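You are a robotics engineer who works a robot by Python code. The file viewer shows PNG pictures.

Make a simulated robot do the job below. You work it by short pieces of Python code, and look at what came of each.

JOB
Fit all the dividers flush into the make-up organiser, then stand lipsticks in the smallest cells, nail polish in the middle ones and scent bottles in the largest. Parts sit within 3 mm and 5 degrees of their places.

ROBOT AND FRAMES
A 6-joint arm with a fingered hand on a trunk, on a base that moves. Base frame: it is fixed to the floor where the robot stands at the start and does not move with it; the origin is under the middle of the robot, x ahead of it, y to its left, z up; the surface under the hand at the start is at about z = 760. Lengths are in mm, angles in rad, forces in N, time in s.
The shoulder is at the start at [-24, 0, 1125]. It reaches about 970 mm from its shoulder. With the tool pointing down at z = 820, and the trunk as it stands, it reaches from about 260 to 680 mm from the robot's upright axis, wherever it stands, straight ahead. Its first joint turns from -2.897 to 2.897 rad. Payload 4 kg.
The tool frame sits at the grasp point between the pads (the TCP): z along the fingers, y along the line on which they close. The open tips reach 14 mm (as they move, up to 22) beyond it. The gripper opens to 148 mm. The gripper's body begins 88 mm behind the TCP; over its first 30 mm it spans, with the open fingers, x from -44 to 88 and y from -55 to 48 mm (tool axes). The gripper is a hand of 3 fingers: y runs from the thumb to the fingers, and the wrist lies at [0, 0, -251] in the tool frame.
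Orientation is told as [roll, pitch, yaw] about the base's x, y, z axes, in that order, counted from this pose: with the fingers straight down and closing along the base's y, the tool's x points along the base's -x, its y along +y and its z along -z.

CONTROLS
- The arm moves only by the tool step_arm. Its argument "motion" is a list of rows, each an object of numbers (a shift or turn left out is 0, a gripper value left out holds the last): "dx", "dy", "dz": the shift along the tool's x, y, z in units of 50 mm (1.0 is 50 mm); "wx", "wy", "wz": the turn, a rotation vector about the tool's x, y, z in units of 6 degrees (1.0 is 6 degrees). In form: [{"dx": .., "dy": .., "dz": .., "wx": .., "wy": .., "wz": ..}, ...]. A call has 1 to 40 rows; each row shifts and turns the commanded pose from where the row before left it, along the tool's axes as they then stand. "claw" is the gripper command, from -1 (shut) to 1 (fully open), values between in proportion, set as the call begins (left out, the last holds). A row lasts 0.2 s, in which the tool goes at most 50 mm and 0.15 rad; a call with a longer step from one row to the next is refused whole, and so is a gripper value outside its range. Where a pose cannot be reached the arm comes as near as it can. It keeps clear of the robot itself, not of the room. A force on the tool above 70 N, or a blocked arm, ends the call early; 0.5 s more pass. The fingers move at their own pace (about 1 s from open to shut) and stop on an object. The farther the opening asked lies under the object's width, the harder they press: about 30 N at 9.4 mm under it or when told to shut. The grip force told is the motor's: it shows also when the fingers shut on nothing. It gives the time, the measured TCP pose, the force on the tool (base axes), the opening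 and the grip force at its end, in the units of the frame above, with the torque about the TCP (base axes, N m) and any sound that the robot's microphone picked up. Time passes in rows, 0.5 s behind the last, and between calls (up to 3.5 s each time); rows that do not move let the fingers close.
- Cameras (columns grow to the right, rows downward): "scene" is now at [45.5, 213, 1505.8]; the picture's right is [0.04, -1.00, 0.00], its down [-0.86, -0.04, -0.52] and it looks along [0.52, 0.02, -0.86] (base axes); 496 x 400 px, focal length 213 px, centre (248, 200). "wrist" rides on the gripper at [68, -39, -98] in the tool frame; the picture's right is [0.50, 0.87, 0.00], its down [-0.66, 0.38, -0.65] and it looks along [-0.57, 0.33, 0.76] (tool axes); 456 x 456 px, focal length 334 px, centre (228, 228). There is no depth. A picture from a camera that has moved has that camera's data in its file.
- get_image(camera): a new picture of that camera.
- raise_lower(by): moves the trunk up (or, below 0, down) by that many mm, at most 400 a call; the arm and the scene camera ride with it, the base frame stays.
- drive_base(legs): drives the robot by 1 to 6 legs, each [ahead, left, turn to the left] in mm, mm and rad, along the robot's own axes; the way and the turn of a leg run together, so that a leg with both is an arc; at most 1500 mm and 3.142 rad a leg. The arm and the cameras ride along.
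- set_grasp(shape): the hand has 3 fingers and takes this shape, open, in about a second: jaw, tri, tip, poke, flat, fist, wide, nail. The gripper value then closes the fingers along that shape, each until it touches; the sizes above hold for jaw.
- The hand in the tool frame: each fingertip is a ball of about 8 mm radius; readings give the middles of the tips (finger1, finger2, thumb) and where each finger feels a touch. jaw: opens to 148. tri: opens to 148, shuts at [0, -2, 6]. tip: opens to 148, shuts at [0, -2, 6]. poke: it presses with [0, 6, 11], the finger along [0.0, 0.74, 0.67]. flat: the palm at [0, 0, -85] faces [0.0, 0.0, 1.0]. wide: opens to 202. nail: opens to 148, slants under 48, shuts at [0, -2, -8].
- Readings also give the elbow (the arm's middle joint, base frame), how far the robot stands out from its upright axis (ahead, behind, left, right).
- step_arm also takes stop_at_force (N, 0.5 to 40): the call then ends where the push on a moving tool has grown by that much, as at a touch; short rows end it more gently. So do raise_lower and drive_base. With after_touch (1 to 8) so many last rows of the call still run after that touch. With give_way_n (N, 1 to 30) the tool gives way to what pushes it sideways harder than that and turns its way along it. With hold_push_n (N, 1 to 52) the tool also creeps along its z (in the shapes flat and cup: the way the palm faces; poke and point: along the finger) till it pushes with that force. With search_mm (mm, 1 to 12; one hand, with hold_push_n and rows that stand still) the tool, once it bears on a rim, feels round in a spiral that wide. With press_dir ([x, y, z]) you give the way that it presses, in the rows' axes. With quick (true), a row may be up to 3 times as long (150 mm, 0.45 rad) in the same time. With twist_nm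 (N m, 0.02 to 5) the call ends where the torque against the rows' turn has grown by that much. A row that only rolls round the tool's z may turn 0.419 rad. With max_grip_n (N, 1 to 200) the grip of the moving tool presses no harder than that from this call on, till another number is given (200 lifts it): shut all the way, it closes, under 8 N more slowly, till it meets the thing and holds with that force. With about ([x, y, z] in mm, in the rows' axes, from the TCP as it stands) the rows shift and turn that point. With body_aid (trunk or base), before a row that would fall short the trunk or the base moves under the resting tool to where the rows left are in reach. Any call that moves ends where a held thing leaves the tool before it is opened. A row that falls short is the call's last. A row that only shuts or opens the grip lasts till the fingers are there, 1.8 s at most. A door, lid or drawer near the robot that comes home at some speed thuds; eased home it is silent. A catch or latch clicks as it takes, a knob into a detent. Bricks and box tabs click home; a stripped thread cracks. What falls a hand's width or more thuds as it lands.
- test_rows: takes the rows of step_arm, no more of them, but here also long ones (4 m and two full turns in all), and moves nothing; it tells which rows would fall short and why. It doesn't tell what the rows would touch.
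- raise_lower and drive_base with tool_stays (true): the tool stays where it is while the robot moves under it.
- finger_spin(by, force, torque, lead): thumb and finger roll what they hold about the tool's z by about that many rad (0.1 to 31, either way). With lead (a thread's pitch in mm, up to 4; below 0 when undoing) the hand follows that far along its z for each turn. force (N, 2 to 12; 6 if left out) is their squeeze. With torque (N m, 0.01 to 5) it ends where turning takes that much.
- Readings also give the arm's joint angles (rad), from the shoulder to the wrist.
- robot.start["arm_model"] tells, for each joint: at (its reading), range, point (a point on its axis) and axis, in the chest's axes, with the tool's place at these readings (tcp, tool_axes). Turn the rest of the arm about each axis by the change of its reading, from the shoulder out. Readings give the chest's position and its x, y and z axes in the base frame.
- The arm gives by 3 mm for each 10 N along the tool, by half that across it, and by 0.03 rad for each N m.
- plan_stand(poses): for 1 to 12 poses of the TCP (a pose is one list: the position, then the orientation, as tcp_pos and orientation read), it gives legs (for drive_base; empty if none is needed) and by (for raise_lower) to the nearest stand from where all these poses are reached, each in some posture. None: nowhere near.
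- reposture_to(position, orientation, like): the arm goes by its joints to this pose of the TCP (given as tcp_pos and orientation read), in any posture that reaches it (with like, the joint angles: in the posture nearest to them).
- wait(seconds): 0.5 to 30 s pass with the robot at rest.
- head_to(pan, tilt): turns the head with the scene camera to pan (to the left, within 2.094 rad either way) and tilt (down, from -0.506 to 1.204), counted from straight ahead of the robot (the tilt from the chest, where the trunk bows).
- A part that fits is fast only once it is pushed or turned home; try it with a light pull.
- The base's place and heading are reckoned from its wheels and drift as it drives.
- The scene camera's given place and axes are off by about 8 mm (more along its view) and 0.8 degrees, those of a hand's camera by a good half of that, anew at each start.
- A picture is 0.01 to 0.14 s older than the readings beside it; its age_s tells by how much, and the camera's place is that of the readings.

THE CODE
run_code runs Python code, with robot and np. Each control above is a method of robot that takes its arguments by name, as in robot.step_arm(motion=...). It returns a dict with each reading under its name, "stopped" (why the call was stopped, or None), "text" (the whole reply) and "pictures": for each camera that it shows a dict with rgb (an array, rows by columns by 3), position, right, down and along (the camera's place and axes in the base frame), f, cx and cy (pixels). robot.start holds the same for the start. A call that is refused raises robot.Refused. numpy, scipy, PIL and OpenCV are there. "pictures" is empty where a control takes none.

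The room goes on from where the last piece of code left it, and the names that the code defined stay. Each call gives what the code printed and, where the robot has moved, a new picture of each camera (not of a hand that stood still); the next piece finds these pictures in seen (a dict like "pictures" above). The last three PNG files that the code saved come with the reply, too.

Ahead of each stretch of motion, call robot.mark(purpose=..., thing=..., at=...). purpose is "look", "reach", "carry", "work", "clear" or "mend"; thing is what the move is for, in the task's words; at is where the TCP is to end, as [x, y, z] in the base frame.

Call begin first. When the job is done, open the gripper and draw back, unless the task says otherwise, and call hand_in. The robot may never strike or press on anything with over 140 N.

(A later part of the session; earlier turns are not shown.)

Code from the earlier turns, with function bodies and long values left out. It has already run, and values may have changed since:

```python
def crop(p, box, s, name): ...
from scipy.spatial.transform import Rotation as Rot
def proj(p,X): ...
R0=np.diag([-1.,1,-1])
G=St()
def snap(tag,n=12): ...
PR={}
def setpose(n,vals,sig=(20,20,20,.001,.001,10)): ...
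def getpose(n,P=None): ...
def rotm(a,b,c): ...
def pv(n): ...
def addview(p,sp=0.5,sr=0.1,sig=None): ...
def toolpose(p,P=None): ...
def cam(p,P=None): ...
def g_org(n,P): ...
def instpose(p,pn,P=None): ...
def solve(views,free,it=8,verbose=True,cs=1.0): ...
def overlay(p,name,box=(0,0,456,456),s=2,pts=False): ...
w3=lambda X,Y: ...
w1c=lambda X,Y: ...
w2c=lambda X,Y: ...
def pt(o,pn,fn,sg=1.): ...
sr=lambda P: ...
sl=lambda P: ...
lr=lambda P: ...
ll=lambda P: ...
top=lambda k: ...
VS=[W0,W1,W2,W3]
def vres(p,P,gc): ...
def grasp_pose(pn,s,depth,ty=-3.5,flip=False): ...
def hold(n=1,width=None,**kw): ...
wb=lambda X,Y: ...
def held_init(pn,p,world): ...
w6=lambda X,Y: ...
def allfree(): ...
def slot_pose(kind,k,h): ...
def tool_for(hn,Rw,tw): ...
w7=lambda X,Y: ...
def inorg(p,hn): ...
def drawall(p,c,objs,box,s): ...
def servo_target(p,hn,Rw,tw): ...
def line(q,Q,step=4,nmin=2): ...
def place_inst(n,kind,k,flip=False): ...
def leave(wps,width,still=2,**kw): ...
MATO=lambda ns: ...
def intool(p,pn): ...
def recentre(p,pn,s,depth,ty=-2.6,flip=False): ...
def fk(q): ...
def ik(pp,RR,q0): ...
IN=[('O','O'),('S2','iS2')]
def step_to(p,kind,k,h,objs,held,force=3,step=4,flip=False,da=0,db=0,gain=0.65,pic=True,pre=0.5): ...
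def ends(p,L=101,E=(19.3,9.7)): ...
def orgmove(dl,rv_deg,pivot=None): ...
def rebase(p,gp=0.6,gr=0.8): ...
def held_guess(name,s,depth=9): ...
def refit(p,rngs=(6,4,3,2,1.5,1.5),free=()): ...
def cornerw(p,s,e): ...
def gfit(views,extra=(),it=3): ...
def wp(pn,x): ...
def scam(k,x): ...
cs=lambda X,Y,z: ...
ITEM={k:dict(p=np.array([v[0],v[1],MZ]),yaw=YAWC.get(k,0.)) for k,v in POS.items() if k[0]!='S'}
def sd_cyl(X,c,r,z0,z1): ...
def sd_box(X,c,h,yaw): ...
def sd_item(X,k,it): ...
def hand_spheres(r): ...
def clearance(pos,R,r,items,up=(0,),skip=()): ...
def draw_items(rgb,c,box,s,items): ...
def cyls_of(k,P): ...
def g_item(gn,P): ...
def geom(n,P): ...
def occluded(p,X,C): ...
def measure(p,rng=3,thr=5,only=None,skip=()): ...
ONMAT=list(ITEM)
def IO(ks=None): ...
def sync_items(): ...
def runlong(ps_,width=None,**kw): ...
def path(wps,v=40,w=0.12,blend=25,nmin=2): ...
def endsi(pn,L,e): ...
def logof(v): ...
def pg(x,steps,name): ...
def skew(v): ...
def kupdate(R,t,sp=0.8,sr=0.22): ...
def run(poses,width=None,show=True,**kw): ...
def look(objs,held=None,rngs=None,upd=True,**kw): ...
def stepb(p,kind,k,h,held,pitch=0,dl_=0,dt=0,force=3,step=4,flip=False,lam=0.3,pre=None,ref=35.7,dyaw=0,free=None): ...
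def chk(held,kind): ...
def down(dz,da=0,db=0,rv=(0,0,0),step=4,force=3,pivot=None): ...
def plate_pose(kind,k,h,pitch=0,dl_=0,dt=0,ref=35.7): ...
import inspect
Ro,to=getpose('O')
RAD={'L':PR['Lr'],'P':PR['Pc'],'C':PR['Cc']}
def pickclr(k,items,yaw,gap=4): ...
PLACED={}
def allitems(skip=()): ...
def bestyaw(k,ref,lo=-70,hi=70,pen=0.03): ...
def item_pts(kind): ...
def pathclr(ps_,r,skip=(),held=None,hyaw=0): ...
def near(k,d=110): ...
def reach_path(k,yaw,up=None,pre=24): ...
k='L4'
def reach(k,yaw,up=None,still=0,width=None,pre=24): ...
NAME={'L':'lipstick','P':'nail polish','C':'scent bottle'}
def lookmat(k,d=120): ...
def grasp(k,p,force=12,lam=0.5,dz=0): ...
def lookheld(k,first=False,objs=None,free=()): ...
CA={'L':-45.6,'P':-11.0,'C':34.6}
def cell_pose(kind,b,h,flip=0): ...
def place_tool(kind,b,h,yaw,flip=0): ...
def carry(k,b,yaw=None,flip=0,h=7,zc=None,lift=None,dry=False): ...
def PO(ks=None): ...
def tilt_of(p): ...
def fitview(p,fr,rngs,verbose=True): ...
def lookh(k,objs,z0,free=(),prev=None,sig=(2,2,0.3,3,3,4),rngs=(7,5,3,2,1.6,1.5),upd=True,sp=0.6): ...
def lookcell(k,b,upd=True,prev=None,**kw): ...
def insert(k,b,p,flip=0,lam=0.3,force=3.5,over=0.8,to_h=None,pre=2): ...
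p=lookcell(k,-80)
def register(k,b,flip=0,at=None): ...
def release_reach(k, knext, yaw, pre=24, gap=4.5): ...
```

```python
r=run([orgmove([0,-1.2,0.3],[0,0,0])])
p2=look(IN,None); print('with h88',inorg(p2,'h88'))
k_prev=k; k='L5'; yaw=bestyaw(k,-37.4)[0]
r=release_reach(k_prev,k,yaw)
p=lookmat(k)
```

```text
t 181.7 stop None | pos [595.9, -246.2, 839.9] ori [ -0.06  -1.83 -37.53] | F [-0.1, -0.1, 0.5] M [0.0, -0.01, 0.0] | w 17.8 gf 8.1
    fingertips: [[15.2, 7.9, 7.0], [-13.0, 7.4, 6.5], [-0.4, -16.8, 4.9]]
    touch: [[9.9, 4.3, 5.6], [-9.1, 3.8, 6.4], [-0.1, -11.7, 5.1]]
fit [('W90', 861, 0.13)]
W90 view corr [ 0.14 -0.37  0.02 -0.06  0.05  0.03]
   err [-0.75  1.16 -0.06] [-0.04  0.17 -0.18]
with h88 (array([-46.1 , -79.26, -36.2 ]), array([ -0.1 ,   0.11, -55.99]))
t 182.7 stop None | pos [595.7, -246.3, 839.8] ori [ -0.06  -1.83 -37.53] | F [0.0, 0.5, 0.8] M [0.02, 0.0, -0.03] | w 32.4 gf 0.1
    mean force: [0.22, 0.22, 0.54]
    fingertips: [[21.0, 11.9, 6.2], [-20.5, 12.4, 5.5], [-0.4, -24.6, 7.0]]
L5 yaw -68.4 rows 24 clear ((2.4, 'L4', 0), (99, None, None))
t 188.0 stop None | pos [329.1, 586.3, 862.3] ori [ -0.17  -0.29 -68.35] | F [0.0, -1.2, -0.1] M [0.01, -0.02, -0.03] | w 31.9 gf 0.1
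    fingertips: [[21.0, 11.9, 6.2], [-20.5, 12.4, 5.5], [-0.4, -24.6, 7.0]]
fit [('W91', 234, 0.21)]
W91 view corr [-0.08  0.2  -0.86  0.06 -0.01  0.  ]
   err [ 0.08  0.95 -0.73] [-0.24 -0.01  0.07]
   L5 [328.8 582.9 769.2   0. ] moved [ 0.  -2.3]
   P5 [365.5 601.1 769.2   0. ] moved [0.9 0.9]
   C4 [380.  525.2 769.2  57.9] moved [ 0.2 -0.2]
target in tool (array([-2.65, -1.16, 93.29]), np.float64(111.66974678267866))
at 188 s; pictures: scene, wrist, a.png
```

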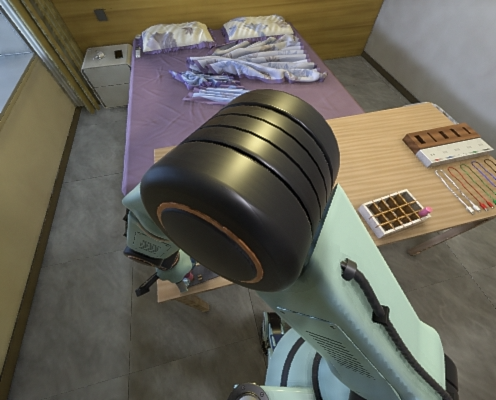

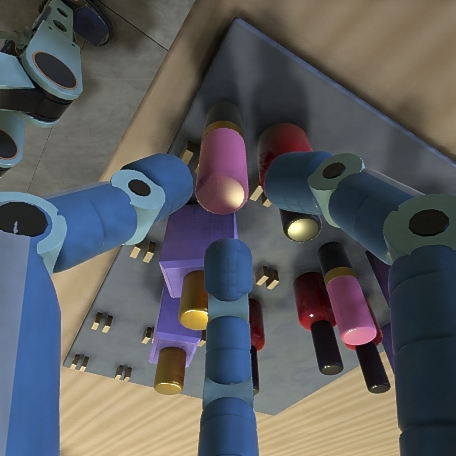

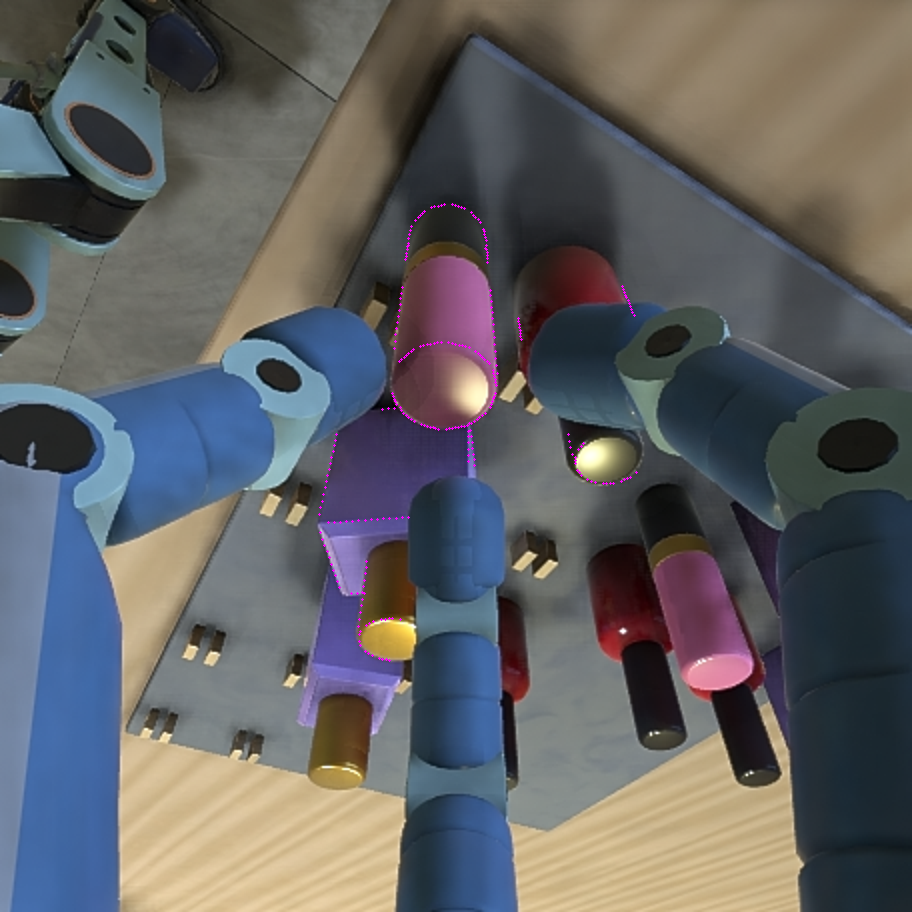

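```python
def after_grasp(k):
    kind=k[0]; ONMAT.remove(k)
    z0=769.2-(0.5*G.p[2]+0.5*(G.r['tcp_pos'][2]-0.8))
    Rh=(G.R@R0).T@rotm(0,0,ITEM[k]['yaw'] if kind=='C' else 0); e=Rot.from_matrix(Rh).as_euler('xyz',degrees=True)
    setpose('h0'+k,[0,0,z0,e[0],e[1],e[2] if kind=='C' else 0],(3,3,3,5,5,5))
    p=lookh(k,IO(near(k,120)),z0,prev='h0'+k); G.z0=z0; G.hg=G.h
    Rh,th=instpose(p,G.h); print('   base now',np.round(th,1),'was',np.round(ITEM[k]['p'],1),'tilt',np.round(np.rad2deg(Rh[:2,2]),2))
    return p
r=grasp(k,p)
p=after_grasp(k)
assert 15<r['width']<24
r=carry(k,-40,-37.4)
p=lookcell(k,-40)
```

```text
clear ((16.2, 'P5', 2), (99, None, None))
t 188.9 stop None | pos [329.8, 582.8, 839.6] ori [ -0.11  -0.29 -68.35] | F [0.1, -0.6, -0.4] M [0.01, 0.01, -0.03] | w 31.9 gf 0.0
    fingertips: [[21.0, 11.9, 6.2], [-20.5, 12.4, 5.5], [-0.4, -24.6, 7.0]]
t 190.2 stop None | pos [329.7, 582.6, 840.0] ori [ -0.11  -0.29 -68.35] | F [0.6, 0.5, 0.4] M [-0.03, -0.01, -0.04] | w 18.8 gf 12.2
    mean force: [-0.09, 0.06, 0.16]
    fingertips: [[15.3, 8.8, 5.2], [-12.7, 8.0, 4.2], [-0.5, -15.8, 5.2]]
    touch: [[10.3, 6.1, 5.4], [-8.3, 6.0, 4.9], [-0.9, -10.8, 5.0]]
   tips radii [17.65 15.01 15.81] mean [0.7  0.33 4.87]
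fit [('W92', 169, 0.16)]
W92 corr [-0.58  1.05 -0.44 -0.01  0.01  0.02] err [-0.01  0.34 -0.31] [-0.28  0.01  0.06]
  held [  0.24   0.64 -69.94   0.01   0.12  -0.45] sd [0.29, 0.24, 0.27, 0.23, 0.25, 2.56]
   base now [329.5 582.7 769. ] was [328.8 582.9 769.2] tilt [0.04 0.16]
rows 26 clear hand/item ((16.4, 'P5', 0), (14.0, 'P5', 1))
t 195.9 stop None | pos [580.4, -210.1, 882.9] ori [ -0.29  -0.11 -37.24] | F [0.0, 0.4, -0.6] M [0.0, -0.03, 0.01] | w 19.0 gf 11.4
    fingertips: [[15.3, 8.8, 5.2], [-12.7, 8.0, 4.2], [-0.5, -15.8, 5.2]]
    touch: [[11.5, 5.3, 5.3], [-7.9, 5.4, 5.1], [1.2, -11.1, 4.8]]
fit [('W93', 1241, 0.15)]
W93 corr [-0.27 -1.15  0.04 -0.   -0.03  0.07] err [-1.19  1.16  1.05] [-0.18  0.13  0.16]
  held [  1.     1.25 -70.11  -0.58   0.12   1.45] sd [0.12, 0.09, 0.26, 0.1, 0.11, 1.64]
   base error a,b [0.01 1.03] h 7.87 tilt [0.69 0.43] yaw -58.37
at 196 s; pictures: scene, wrist, a.png
```

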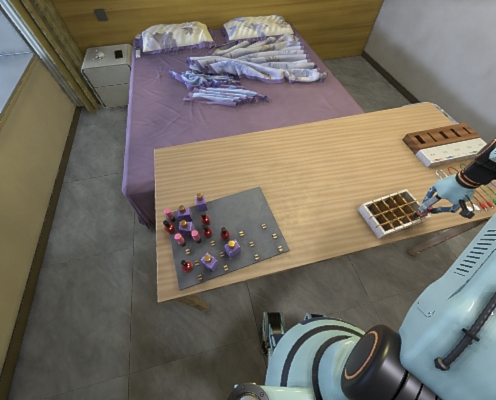

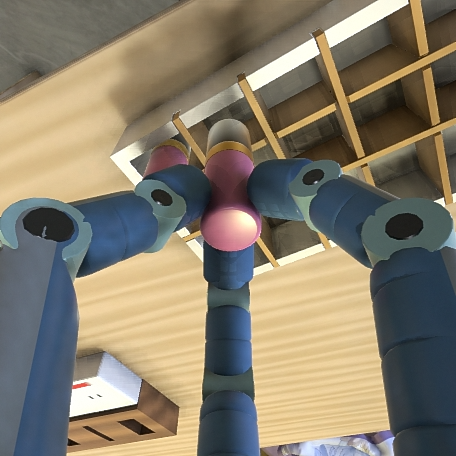

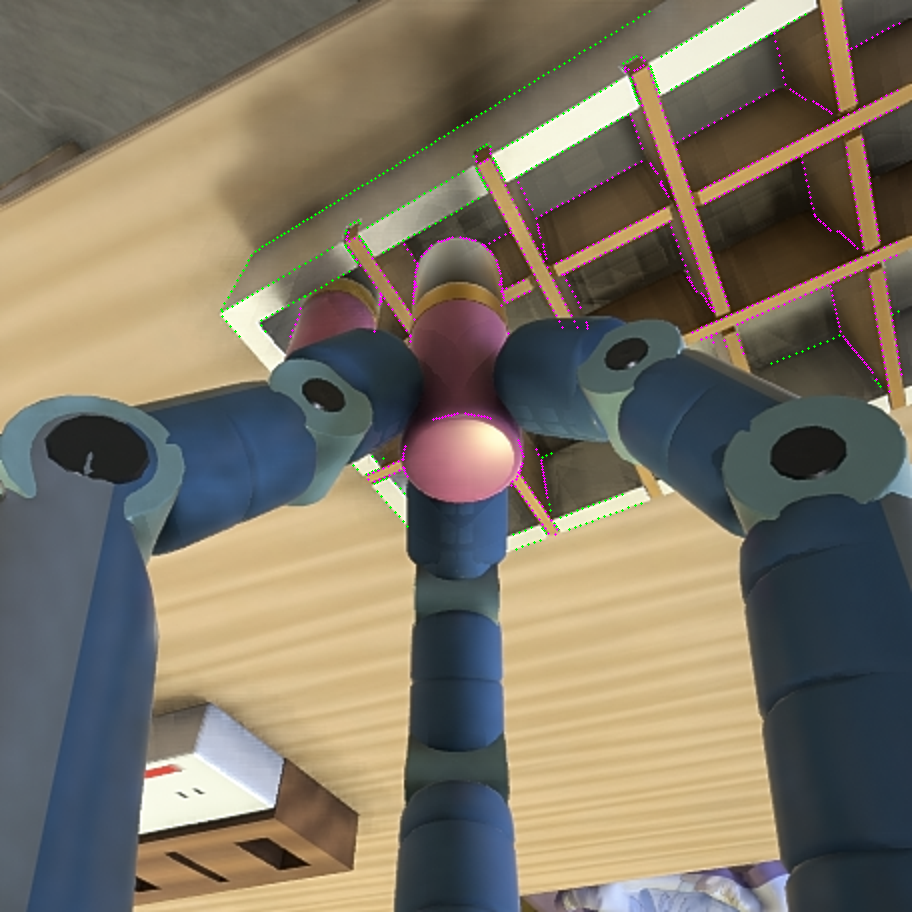

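```python
def insert(k,b,p,flip=0,lam=0.3,force=3.5,over=0.8,to_h=None,pre=2,tmin=1.0,bias=(0,0)):
    kind=k[0]; yaw=np.rad2deg(np.arctan2(G.R[1,1],G.R[0,1]))-90; hh=(-PR['oF']-over) if to_h is None else to_h
    q,Q=place_tool(kind,b,hh,yaw,flip); R,t=toolpose(p); Ro=getpose('O')[0]
    dr=Rot.from_matrix(Q@R.T).as_rotvec()          # true turn needed
    if np.linalg.norm(dr[:2])<np.deg2rad(tmin): dr[:2]=0
    if abs(dr[2])<np.deg2rad(0.4): dr[2]=0
    Rd=Rot.from_rotvec(dr).as_matrix(); Rh,th=getpose(G.h); tw=cell_pose(kind,b,hh)[1]+Ro@np.r_[bias,0]
    ax=Rd@R@R0@Rh[:,2]; tw=tw-np.r_[ax[:2]*10,0]
    q=tw-Rd@R@R0@th; q=q-lam*(t-G.p); Q=Rd@G.R
    print('cmd delta org',np.round(Ro.T@(q-G.p),2),'rot',np.round(Ro.T@np.rad2deg(dr),2))
    a=np.r_[q[:2],G.p[2]-pre]; n=max(int(np.ceil((a[2]-q[2])/5)),1)
    ps_=[(a,Q)]+[(a+(q-a)*j/n,Q) for j in range(1,n+1)]
    r=run(ps_,stop_at_force=force); print('   F org',Ro.T@np.array(r['contact_force']))
    return r
def seated(k,b):
    p=look(IN+PO(),None,verbose=False); t_,e_=inorg(p,G.h); e=t_[:2]-[CA[k[0]],b]
    print('   seated? err a,b',np.round(e,2),'over floor',round(t_[2]+PR['oF'],2),'eul',np.round(e_,2)); overlay(p,'a.png')
    return p,e,t_[2]+PR['oF'],e_
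def letgo(k,b,e=(0,0),flip=0,gap=4.5):
    kind=k[0]; robot.mark(purpose='clear',thing=NAME[kind],at=[float(x) for x in G.p+[0,0,32]])
    w=2*RAD[kind]+2*gap; r=hold(1,w)
    if abs(r['width']-w)>3: r=hold(1,w)
    register(k,b,flip,at=(CA[kind]+e[0],b+e[1]))
    p=look(IN+PO(),None,free=['i'+k],rngs=(5,3,2,1.6,1.5),verbose=False); overlay(p,'b.png')
    v=pv('i'+k); print('   stands at err',np.round(v[:2]-[CA[kind],b],2),'yaw',round(v[5],2))
    Ro,to=getpose('O'); PLACED[k]['p']=to+Ro@v[:3]
    return p
r=insert(k,-40,p)
p,e,hh,e_=seated(k,-40)
```

```text
cmd delta org [ -0.3   -0.7  -44.34] rot [0. 0. 0.]
t 198.4 stop None | pos [578.6, -212.1, 839.3] ori [ -0.29  -0.11 -37.24] | F [0.9, -0.6, 0.2] M [-0.01, 0.0, -0.02] | w 19.0 gf 11.8
    fingertips: [[15.3, 8.8, 5.2], [-12.7, 8.0, 4.2], [-0.5, -15.8, 5.2]]
    touch: [[10.5, 4.8, 5.2], [-8.2, 6.1, 5.0], [-0.6, -10.2, 5.0]]
   F org [ 0.6 -0.9  0.2]
   seated? err a,b [-0.07 -0.17] over floor 0.19 eul [ -0.87   0.   -58.36]
at 198 s; pictures: scene, wrist, a.png
```

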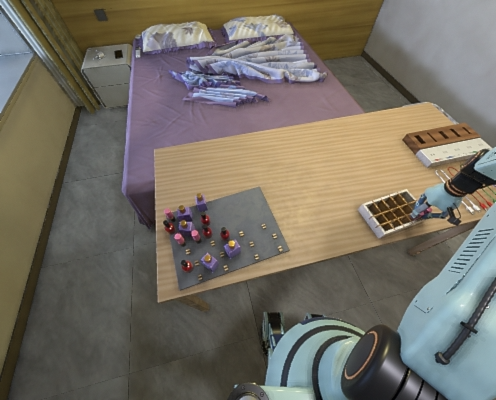

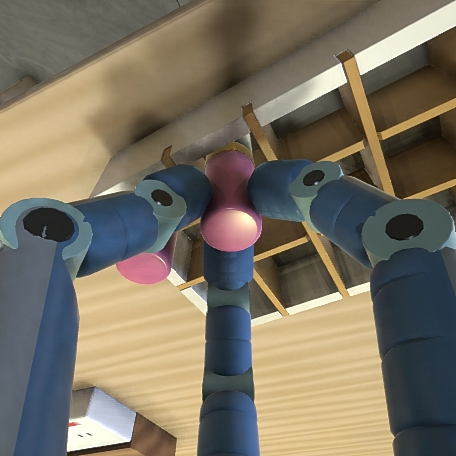

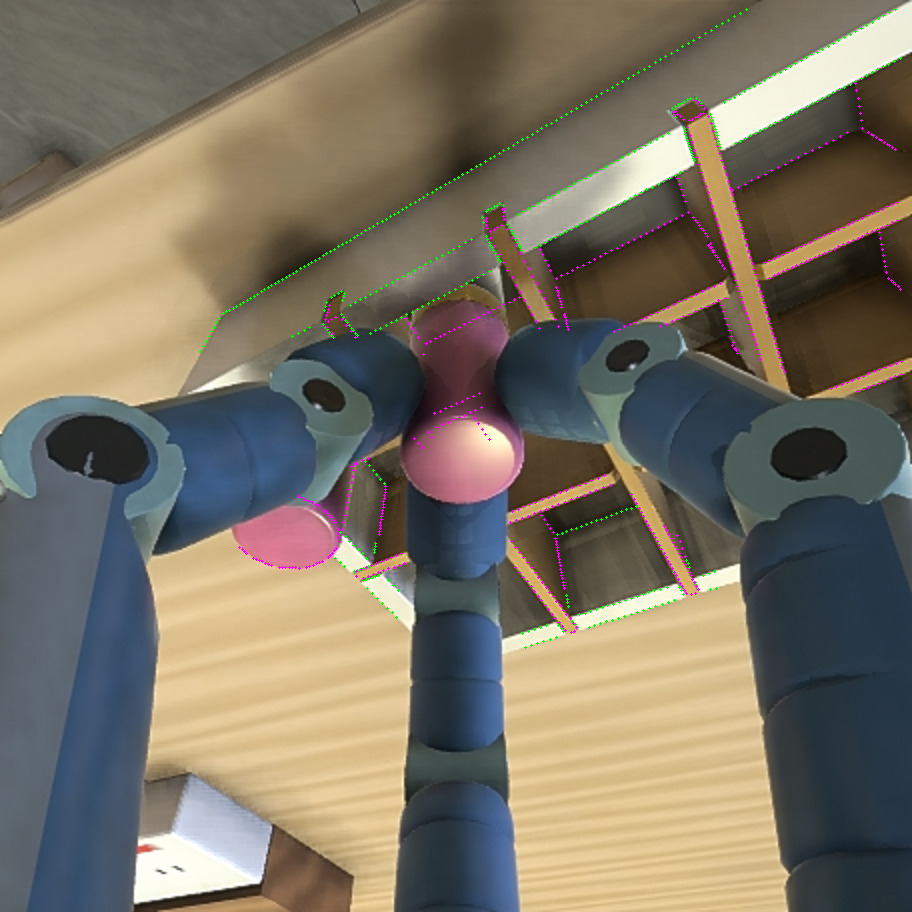

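```python
p=letgo(k,-40,e)
k='L1'; yaw=bestyaw(k,-37.4)[0]
r=reach(k,yaw,up=32)
p=lookmat(k)
```

```text
t 199.4 stop None | pos [578.6, -212.3, 839.6] ori [ -0.29  -0.11 -37.24] | F [-0.3, -0.2, 0.4] M [0.02, -0.01, 0.03] | w 32.5 gf 0.1
    mean force: [-0.18, 0.01, -0.24]
    fingertips: [[21.5, 11.6, 5.8], [-19.6, 11.5, 5.9], [0.0, -23.1, 6.0]]
   stands at err [ 0.5  -0.64] yaw 0.0
L1 yaw -38.400000000000006 rows 25 clear ((1.4, 'L5', 0), (99, None, None))
Traceback (most recent call last):
  File "code109", line 3, in <module>
    r=reach(k,yaw,up=32)
  File "code100", line 4, in reach
    assert c[0][0]>1.5
           ^^^^^^^^^^^
AssertionError
at 199 s; pictures: scene, wrist, b.png
```

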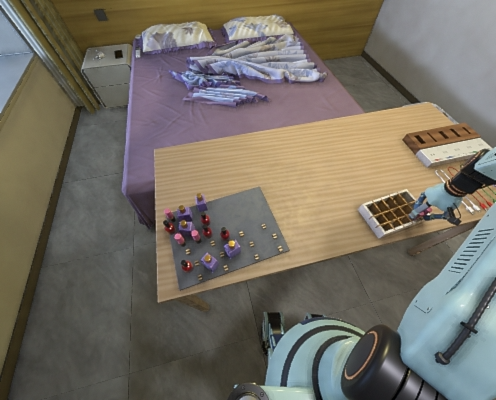

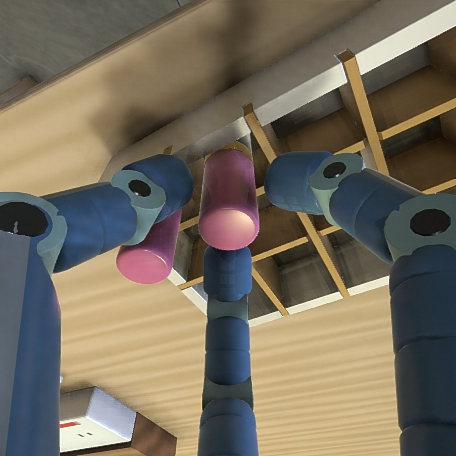

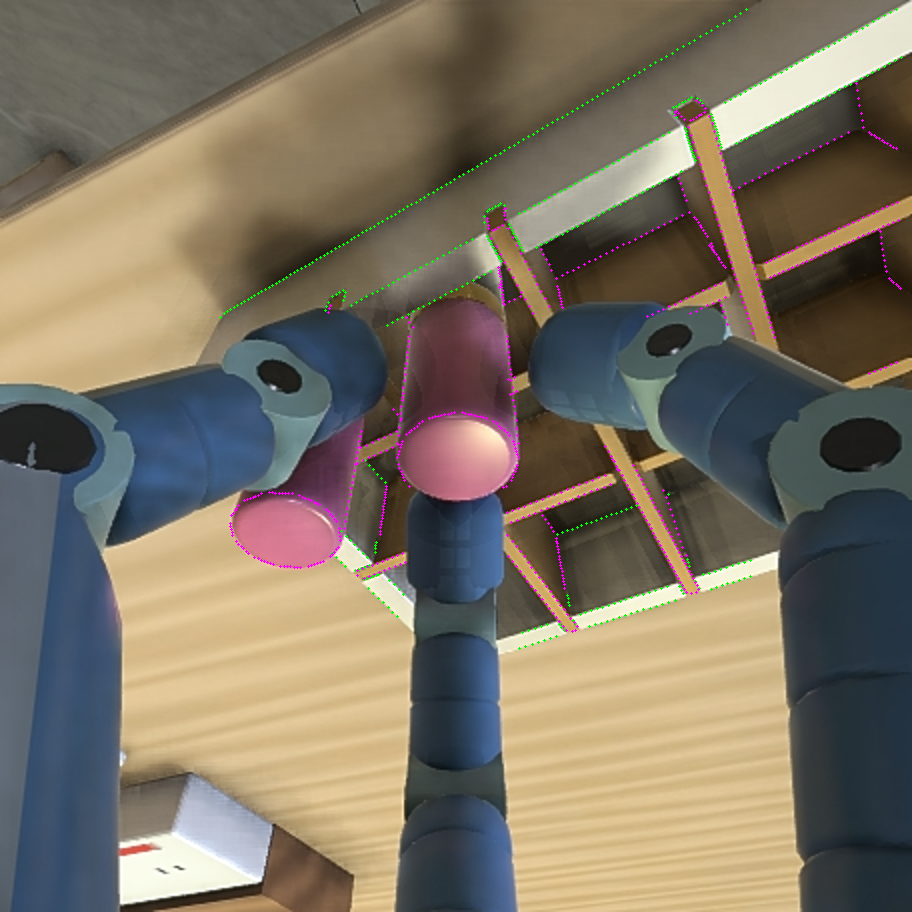

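```python
def reach(k,yaw,up=None,still=0,width=None,pre=24):
    ps_,g=reach_path(k,yaw,up,pre)
    c=pathclr(ps_,RAD[k[0]]+13); print(k,'yaw',yaw,'rows',len(ps_),'clear',c)
    assert c[0][0]>(-1 if c[0][2]<2 else 2)
    robot.mark(purpose='reach',thing=NAME[k[0]],at=[float(x) for x in g])
    return runlong(ps_,width or 2*RAD[k[0]]+9)
r=reach(k,yaw,up=32)
p=lookmat(k)
```

```text
L1 yaw -38.400000000000006 rows 25 clear ((2.4, 'L5', 0), (99, None, None))
t 204.8 stop None | pos [547.7, 699.2, 863.6] ori [ -0.06   0.06 -38.39] | F [-0.5, 0.4, -0.5] M [0.01, 0.02, -0.01] | w 32.7 gf 0.1
    fingertips: [[21.5, 11.6, 5.8], [-19.6, 11.5, 5.9], [0.0, -23.1, 6.0]]
fit [('W96', 389, 0.21)]
W96 view corr [ 0.07  0.24 -0.63 -0.07 -0.14 -0.  ]
   err [ 1.5  -1.38 -0.37] [-0.12  0.01  0.01]
   L1 [545.  697.  769.2   0. ] moved [-0.9 -3.4]
   L2 [449.7 639.9 769.2   0. ] moved [-1.5  2.9]
   P1 [498.4 692.2 769.2   0. ] moved [-3.9 -0.9]
   C2 [555.8 645.3 769.2 104.1] moved [ 0.4 -1. ]
   C3 [496.  626.1 769.2  92.5] moved [-1.8 -0.4]
target in tool (array([ 0.79, -2.91, 93.63]), np.float64(141.60523095252137))
at 205 s; pictures: scene, wrist, a.png
```

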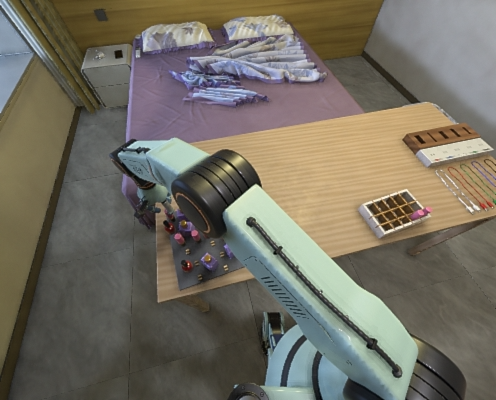

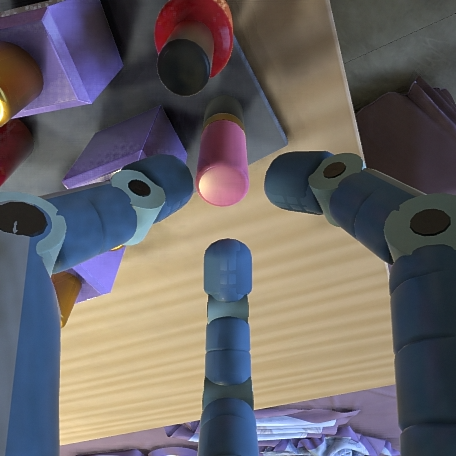

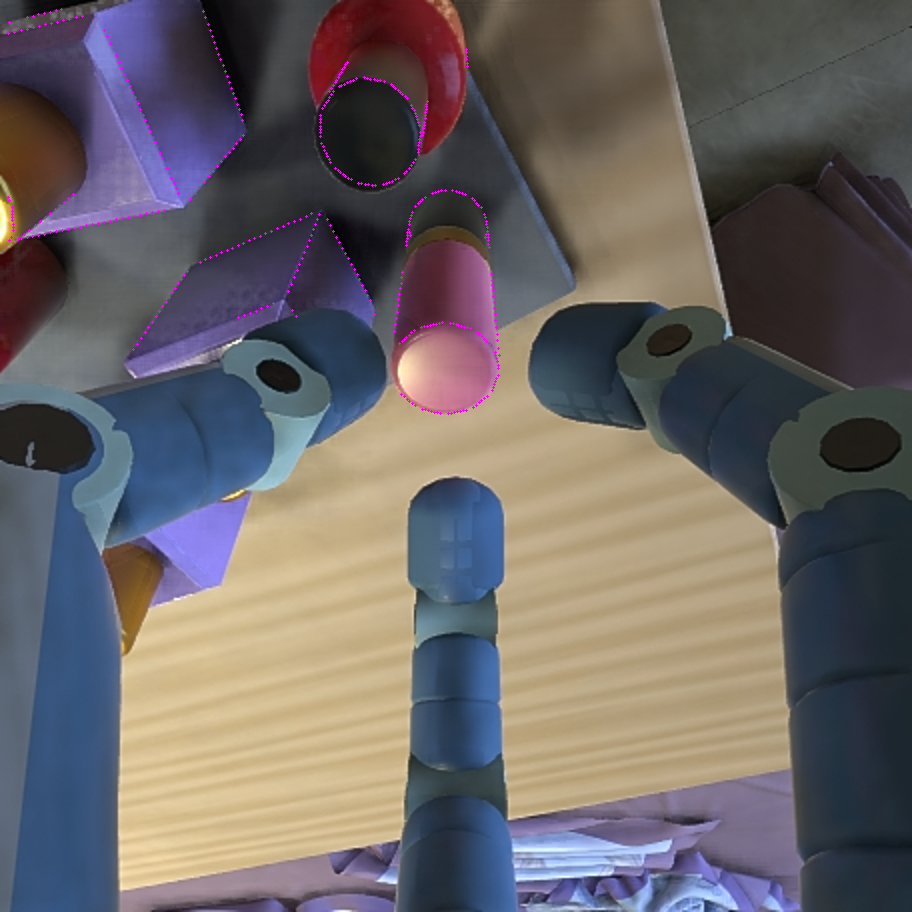

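```python
r=grasp(k,p,lam=0.4)
p=after_grasp(k)
assert 15<r['width']<24
r=carry(k,0,-37.4,lift=108)
p=lookcell(k,0)
```

```text
clear ((10.5, 'C2', 2), (99, None, None))
t 205.8 stop None | pos [544.5, 697.6, 837.5] ori [ -0.06   0.06 -38.39] | F [-0.5, -0.4, -0.2] M [-0.02, 0.01, 0.02] | w 32.7 gf 0.1
    fingertips: [[21.5, 11.6, 5.8], [-19.6, 11.5, 5.9], [0.0, -23.1, 6.0]]
t 207.4 stop None | pos [544.5, 697.6, 837.8] ori [  0.06   0.06 -38.39] | F [0.0, 0.1, 0.4] M [0.05, 0.03, -0.01] | w 19.5 gf 12.0
    mean force: [0.13, 0.07, 0.24]
    fingertips: [[14.2, 8.1, 5.2], [-14.1, 8.3, 5.0], [0.8, -16.2, 4.5]]
    touch: [[10.4, 4.6, 4.8], [-10.3, 5.4, 4.8], [-0.5, -11.0, 5.5]]
   tips radii [16.35 16.36 16.22] mean [0.3  0.07 4.9 ]
fit [('W97', 444, 0.2)]
W97 corr [-0.33 -0.36  0.02 -0.15 -0.05  0.09] err [-0.06  0.18 -1.36] [-0.12  0.02  0.08]
  held [  1.72   0.47 -68.86  -0.12  -0.36   2.95] sd [0.22, 0.12, 0.25, 0.12, 0.18, 1.93]
   base now [546.4 696.6 769. ] was [545.  697.  769.2] tilt [-0.2   0.42]
rows 27 clear hand/item ((16.8, 'P1', 0), (19.3, 'C2', 0))
t 213.2 stop None | pos [565.9, -174.1, 881.2] ori [  0.11   0.29 -37.24] | F [-0.2, -0.5, 0.2] M [-0.02, 0.01, 0.01] | w 19.9 gf 11.8
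    fingertips: [[14.3, 6.9, 4.9], [-14.0, 7.0, 4.7], [0.8, -16.2, 4.5]]
    touch: [[8.3, 5.3, 4.2], [-9.4, 5.0, 4.6], [0.0, -10.8, 5.4]]
fit [('W98', 1411, 0.19)]
W98 corr [ 0.47 -0.85 -0.8   0.12  0.08  0.09] err [ 1.01 -1.19  0.12] [0.05 0.03 0.24]
  held [  1.19   0.94 -69.01  -0.35   1.48   5.94] sd [0.12, 0.09, 0.26, 0.1, 0.11, 1.65]
   base error a,b [ 0.62 -0.72] h 6.97 tilt [ 1.26 -1.4 ] yaw -53.8
at 213 s; pictures: scene, wrist, a.png
```

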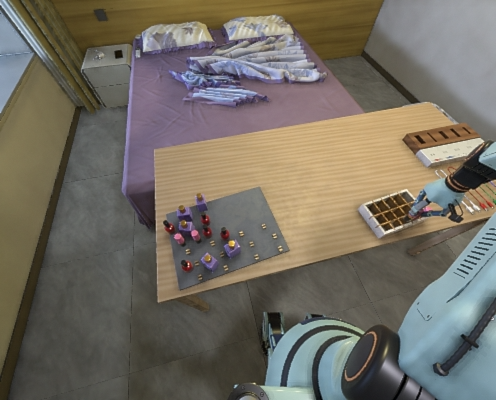

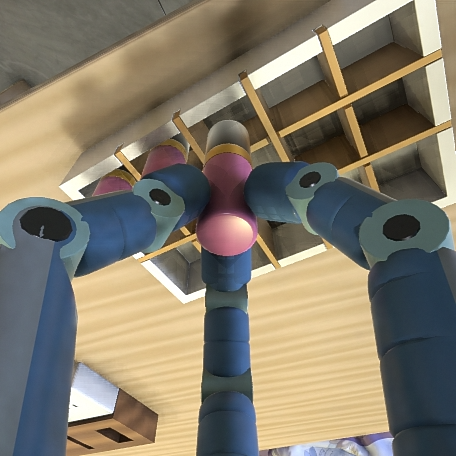

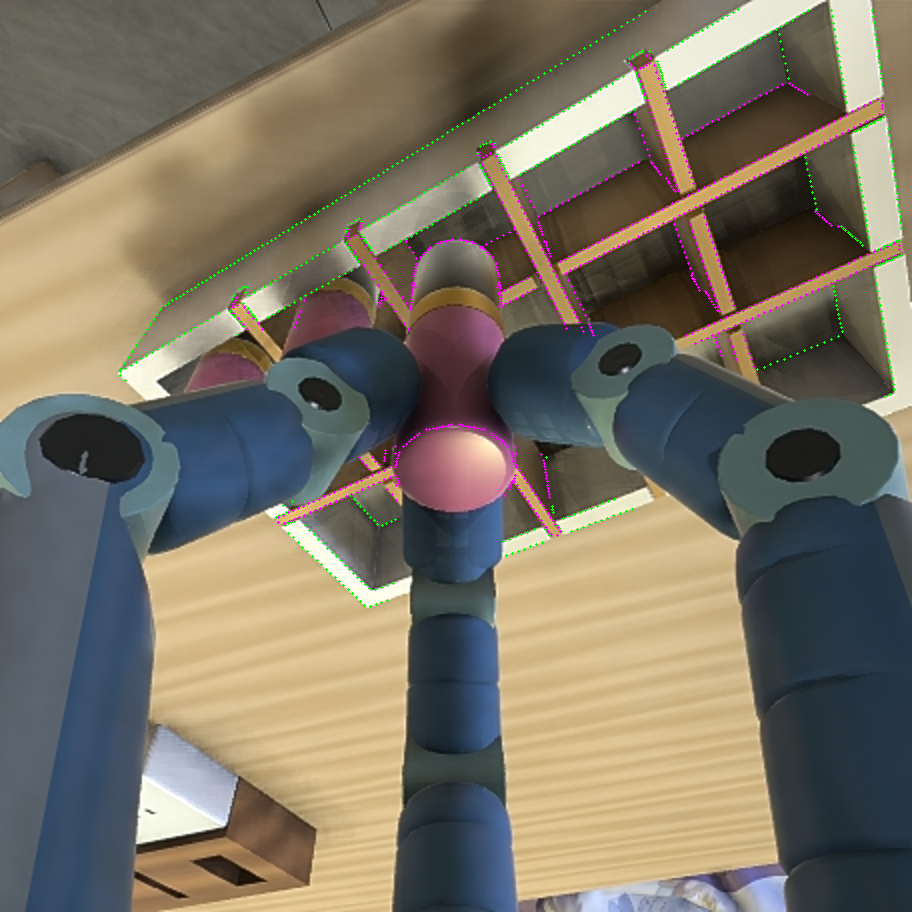

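```python
r=insert(k,0,p,tmin=2.5)
p,e,hh,e_=seated(k,0)
if np.abs(e).max()<1.5 and hh<1.2:
    p=letgo(k,0,e)
    for j in('L2','L3'): print(j,bestyaw(j,-37.4))
    k='L3'; yaw=bestyaw(k,-37.4)[0]
    r=reach(k,yaw,up=32)
    p=lookmat(k)
```

```text
cmd delta org [ -0.78   0.6  -43.62] rot [0. 0. 0.]
t 215.8 stop stopped in row 10: the force on the tool changed by as much as was asked; the commanded pose now lies on the row's line, as far along as the tool got | pos [564.3, -174.3, 845.1] ori [  0.     0.17 -37.24] | F [0.6, 1.1, 1.7] M [-0.02, -0.01, 0.03] | w 20.0 gf 11.8
    fingertips: [[14.3, 6.9, 4.9], [-13.8, 7.8, 5.2], [0.8, -16.2, 4.5]]
    touch: [[9.3, 5.1, 4.3], [-10.3, 5.1, 4.4], [0.1, -10.4, 4.7]]
    stopped in row 10: the force on the tool changed by as much as was asked; the commanded pose now lies on the row's line, as far along as the tool got
   F org [0.98 0.79 1.7 ]
   seated? err a,b [-0.51  0.67] over floor 6.76 eul [ -0.34   1.67 -53.81]
at 216 s; pictures: scene, wrist, a.png
```

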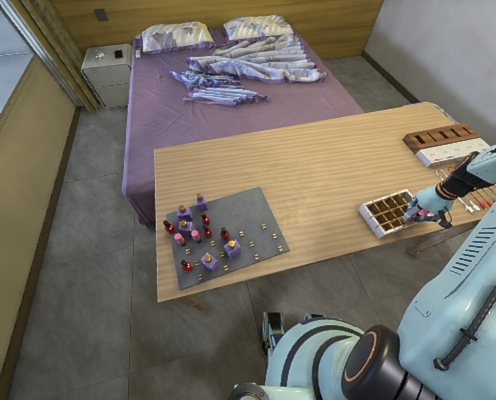

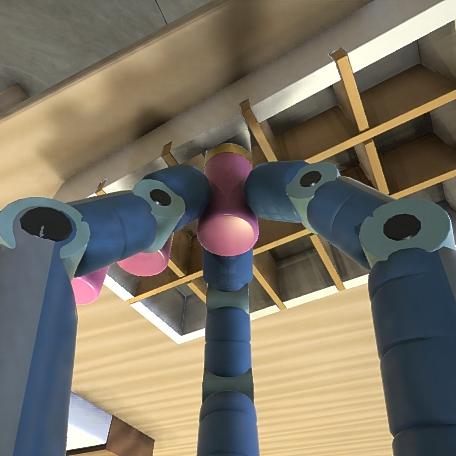

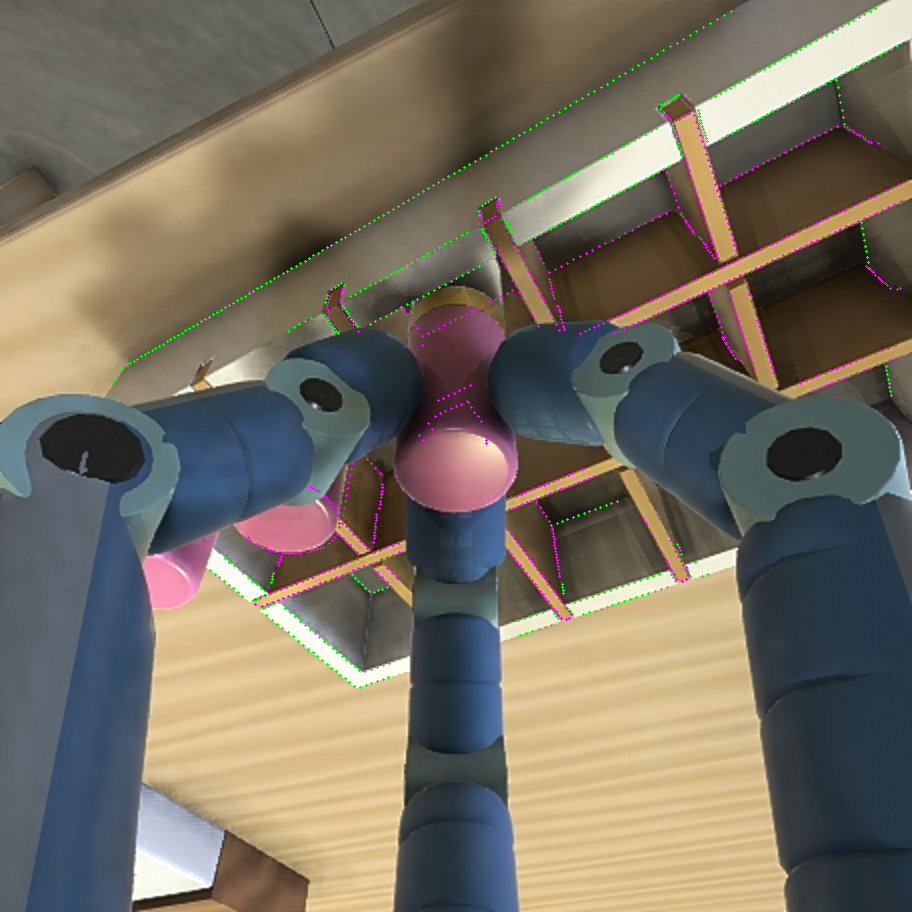

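```python
q1=orgmove([1.0,-0.5,0],[0,0,0]); q2=orgmove([1.0,-0.5,-3.7],[0,0,0]); q3=orgmove([1.0,-0.5,-7.3],[0,0,0])
r=run([q1,q2,q3],stop_at_force=4); print('   F org',Ro.T@np.array(r['contact_force']))
p,e,hh,e_=seated(k,0)
```

```text
t 216.9 stop stopped in row 3: the force on the tool changed by as much as was asked; the commanded pose now lies on the row's line, as far along as the tool got | pos [564.9, -175.2, 844.8] ori [  0.     0.17 -37.24] | F [0.0, -0.4, -0.3] M [-0.02, -0.02, -0.02] | w 20.1 gf 11.9
    fingertips: [[14.3, 6.9, 4.9], [-13.8, 7.8, 5.2], [0.8, -16.2, 4.5]]
    touch: [[8.9, 5.0, 4.9], [-10.0, 5.6, 5.3], [-0.5, -10.9, 5.0]]
    stopped in row 3: the force on the tool changed by as much as was asked; the commanded pose now lies on the row's line, as far along as the tool got
   F org [-0.15 -0.37 -0.3 ]
   seated? err a,b [-0.62 -0.04] over floor 6.01 eul [ -0.33   1.65 -53.81]
at 217 s; pictures: scene, wrist, a.png
```

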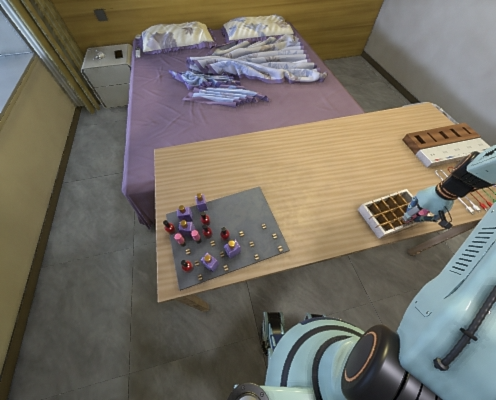

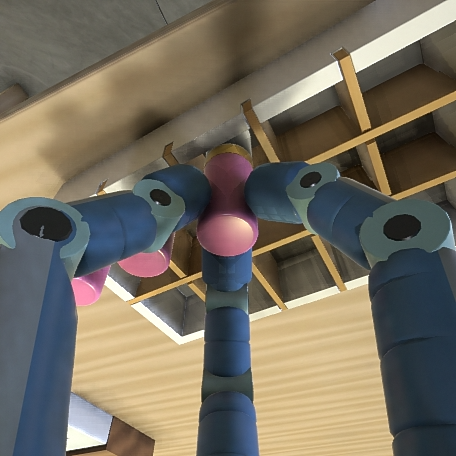

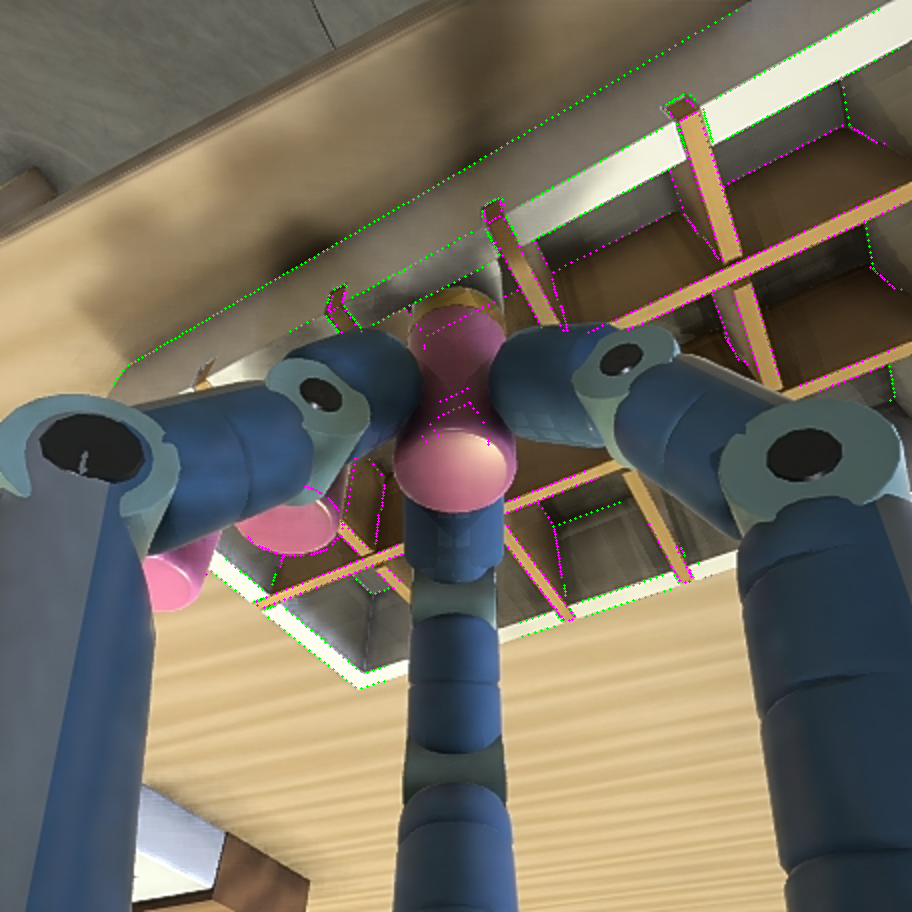

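```python
crop(p,(185,115,275,185),11,'a.png')
V={v['tag']:v for v in VS}
crop(V['W93'],(215,60,335,160),8,'b.png')
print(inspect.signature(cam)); c=cam(V['W98']); print(type(c), c.keys() if isinstance(c,dict) else c)
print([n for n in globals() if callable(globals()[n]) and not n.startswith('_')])
```

```text
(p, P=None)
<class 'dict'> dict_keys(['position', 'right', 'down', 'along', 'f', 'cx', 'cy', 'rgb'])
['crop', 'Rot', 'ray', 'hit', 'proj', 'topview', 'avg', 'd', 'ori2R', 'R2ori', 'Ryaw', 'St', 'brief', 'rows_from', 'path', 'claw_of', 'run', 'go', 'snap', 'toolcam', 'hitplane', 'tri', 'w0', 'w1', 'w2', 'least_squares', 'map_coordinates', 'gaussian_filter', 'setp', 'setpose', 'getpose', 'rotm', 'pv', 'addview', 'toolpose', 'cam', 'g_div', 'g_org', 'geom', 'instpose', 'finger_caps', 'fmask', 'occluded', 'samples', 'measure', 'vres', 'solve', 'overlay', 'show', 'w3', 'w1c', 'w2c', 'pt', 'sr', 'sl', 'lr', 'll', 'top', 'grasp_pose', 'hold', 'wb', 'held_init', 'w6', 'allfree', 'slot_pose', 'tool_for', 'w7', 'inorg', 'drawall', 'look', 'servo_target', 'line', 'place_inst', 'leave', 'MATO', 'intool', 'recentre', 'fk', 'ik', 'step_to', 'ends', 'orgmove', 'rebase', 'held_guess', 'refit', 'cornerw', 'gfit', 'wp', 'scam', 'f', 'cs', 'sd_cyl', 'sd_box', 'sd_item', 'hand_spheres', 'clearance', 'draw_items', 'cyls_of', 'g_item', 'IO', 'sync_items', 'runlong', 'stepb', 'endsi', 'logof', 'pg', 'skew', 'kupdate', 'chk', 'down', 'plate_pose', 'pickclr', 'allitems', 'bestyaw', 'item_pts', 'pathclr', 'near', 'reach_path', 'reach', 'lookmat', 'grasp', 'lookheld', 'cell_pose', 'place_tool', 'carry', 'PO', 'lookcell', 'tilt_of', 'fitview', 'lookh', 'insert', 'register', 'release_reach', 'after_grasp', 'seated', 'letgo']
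at 217 s; pictures: a.png, b.png
```

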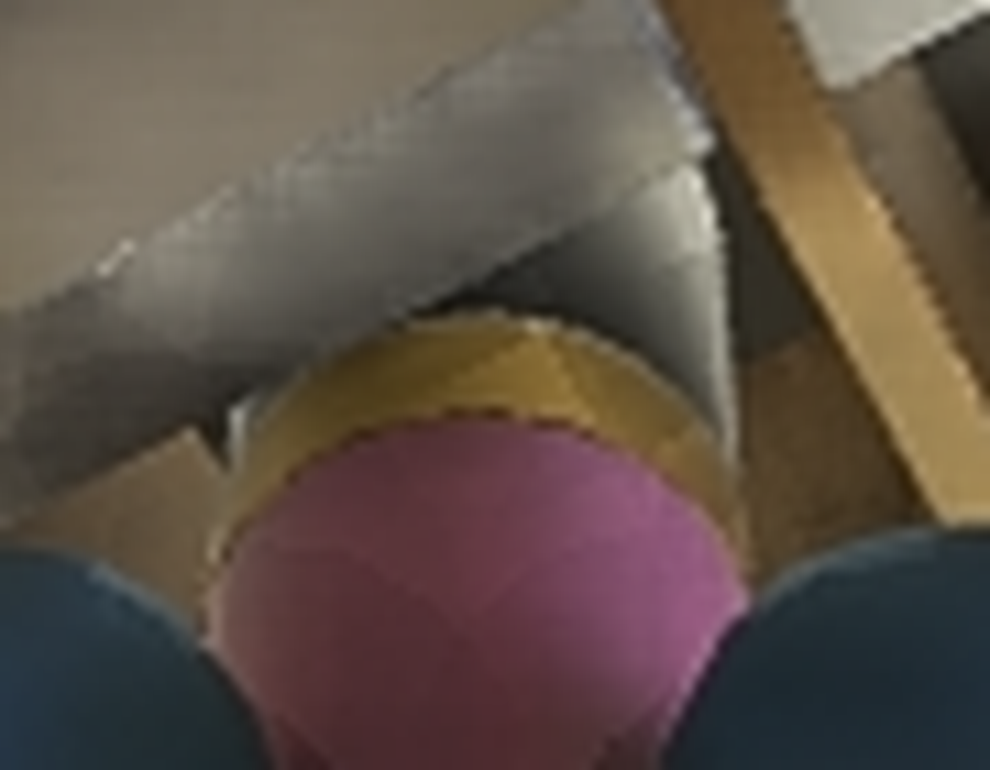

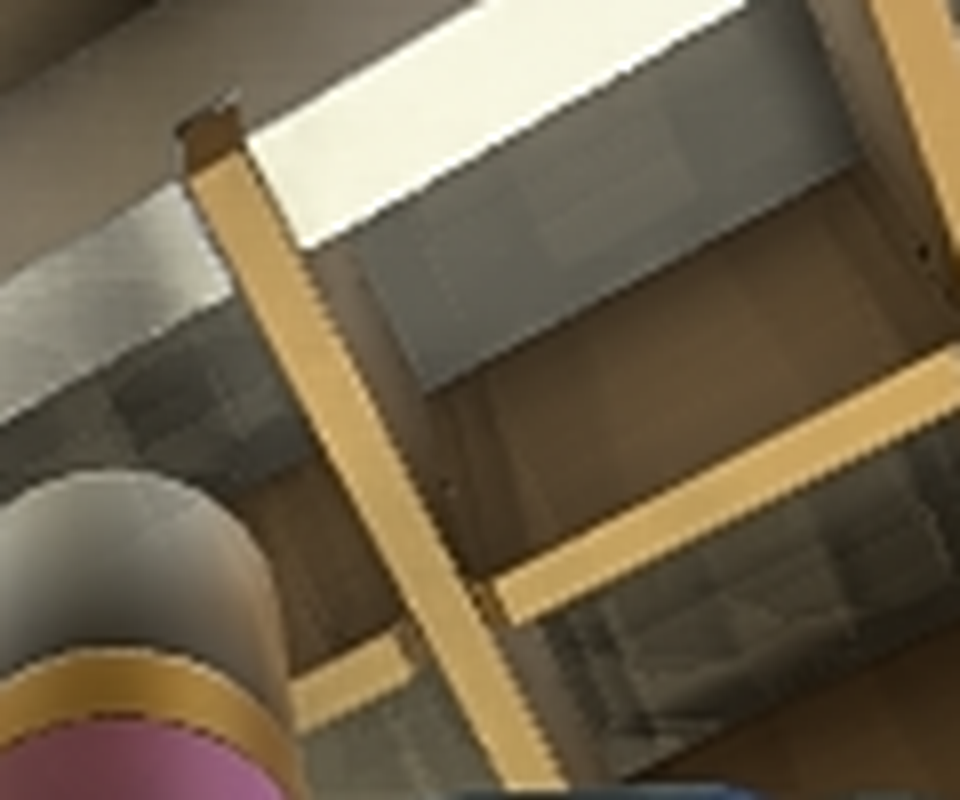

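```python
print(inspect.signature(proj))
v=V['W98']; c=cam(v); Rh,th=instpose(v,'h98'); d_=c['position']-th; d_=Rh.T@d_; d_[2]=0; d_/=np.linalg.norm(d_)
for z in (0,10,20,24,28,30,32,34,36,40):
    print(z,np.round(proj(c,th+Rh@(d_*11.2+[0,0,z])),1))
img=v['rgb']; print([(y,img[y,227].astype(int).tolist()) for y in range(140,158)])
Rh,th=instpose(p,'h98'); Ro,to=getpose('O'); A_=Ro.T@Rh; t_=Ro.T@(th-to)
for z in (0,15,29.9,64): print(z,t_+A_[:,2]*z)
print({k_:round(PR[k_],2) for k_ in PR if k_[0]=='o'}, pv('iA'))
print([n for n in PR if len(n)<=3])
```

```text
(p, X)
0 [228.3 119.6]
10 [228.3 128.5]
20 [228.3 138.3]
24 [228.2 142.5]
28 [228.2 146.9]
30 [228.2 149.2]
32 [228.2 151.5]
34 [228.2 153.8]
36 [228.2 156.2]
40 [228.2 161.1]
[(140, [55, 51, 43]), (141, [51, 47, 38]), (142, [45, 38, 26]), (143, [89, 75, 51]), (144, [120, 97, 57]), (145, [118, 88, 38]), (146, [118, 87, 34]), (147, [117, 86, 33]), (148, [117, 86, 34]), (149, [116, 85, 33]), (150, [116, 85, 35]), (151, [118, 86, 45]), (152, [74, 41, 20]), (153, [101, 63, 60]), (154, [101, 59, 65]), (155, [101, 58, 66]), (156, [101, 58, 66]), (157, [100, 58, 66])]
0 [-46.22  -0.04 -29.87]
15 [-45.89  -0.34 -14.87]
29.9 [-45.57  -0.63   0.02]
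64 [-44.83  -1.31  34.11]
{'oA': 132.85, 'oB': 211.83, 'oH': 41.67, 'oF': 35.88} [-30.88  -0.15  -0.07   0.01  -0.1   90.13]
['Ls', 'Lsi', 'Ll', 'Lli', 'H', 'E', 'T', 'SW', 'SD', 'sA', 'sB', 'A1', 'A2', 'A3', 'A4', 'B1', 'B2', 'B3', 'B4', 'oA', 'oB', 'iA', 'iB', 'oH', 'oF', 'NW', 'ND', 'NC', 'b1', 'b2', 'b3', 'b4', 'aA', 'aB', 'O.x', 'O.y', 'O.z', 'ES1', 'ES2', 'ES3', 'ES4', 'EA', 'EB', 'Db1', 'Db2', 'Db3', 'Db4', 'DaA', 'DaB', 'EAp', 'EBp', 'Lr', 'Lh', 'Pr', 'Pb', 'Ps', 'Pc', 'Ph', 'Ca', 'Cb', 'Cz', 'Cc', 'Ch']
at 217 s; pictures: none, as the robot has not moved
```

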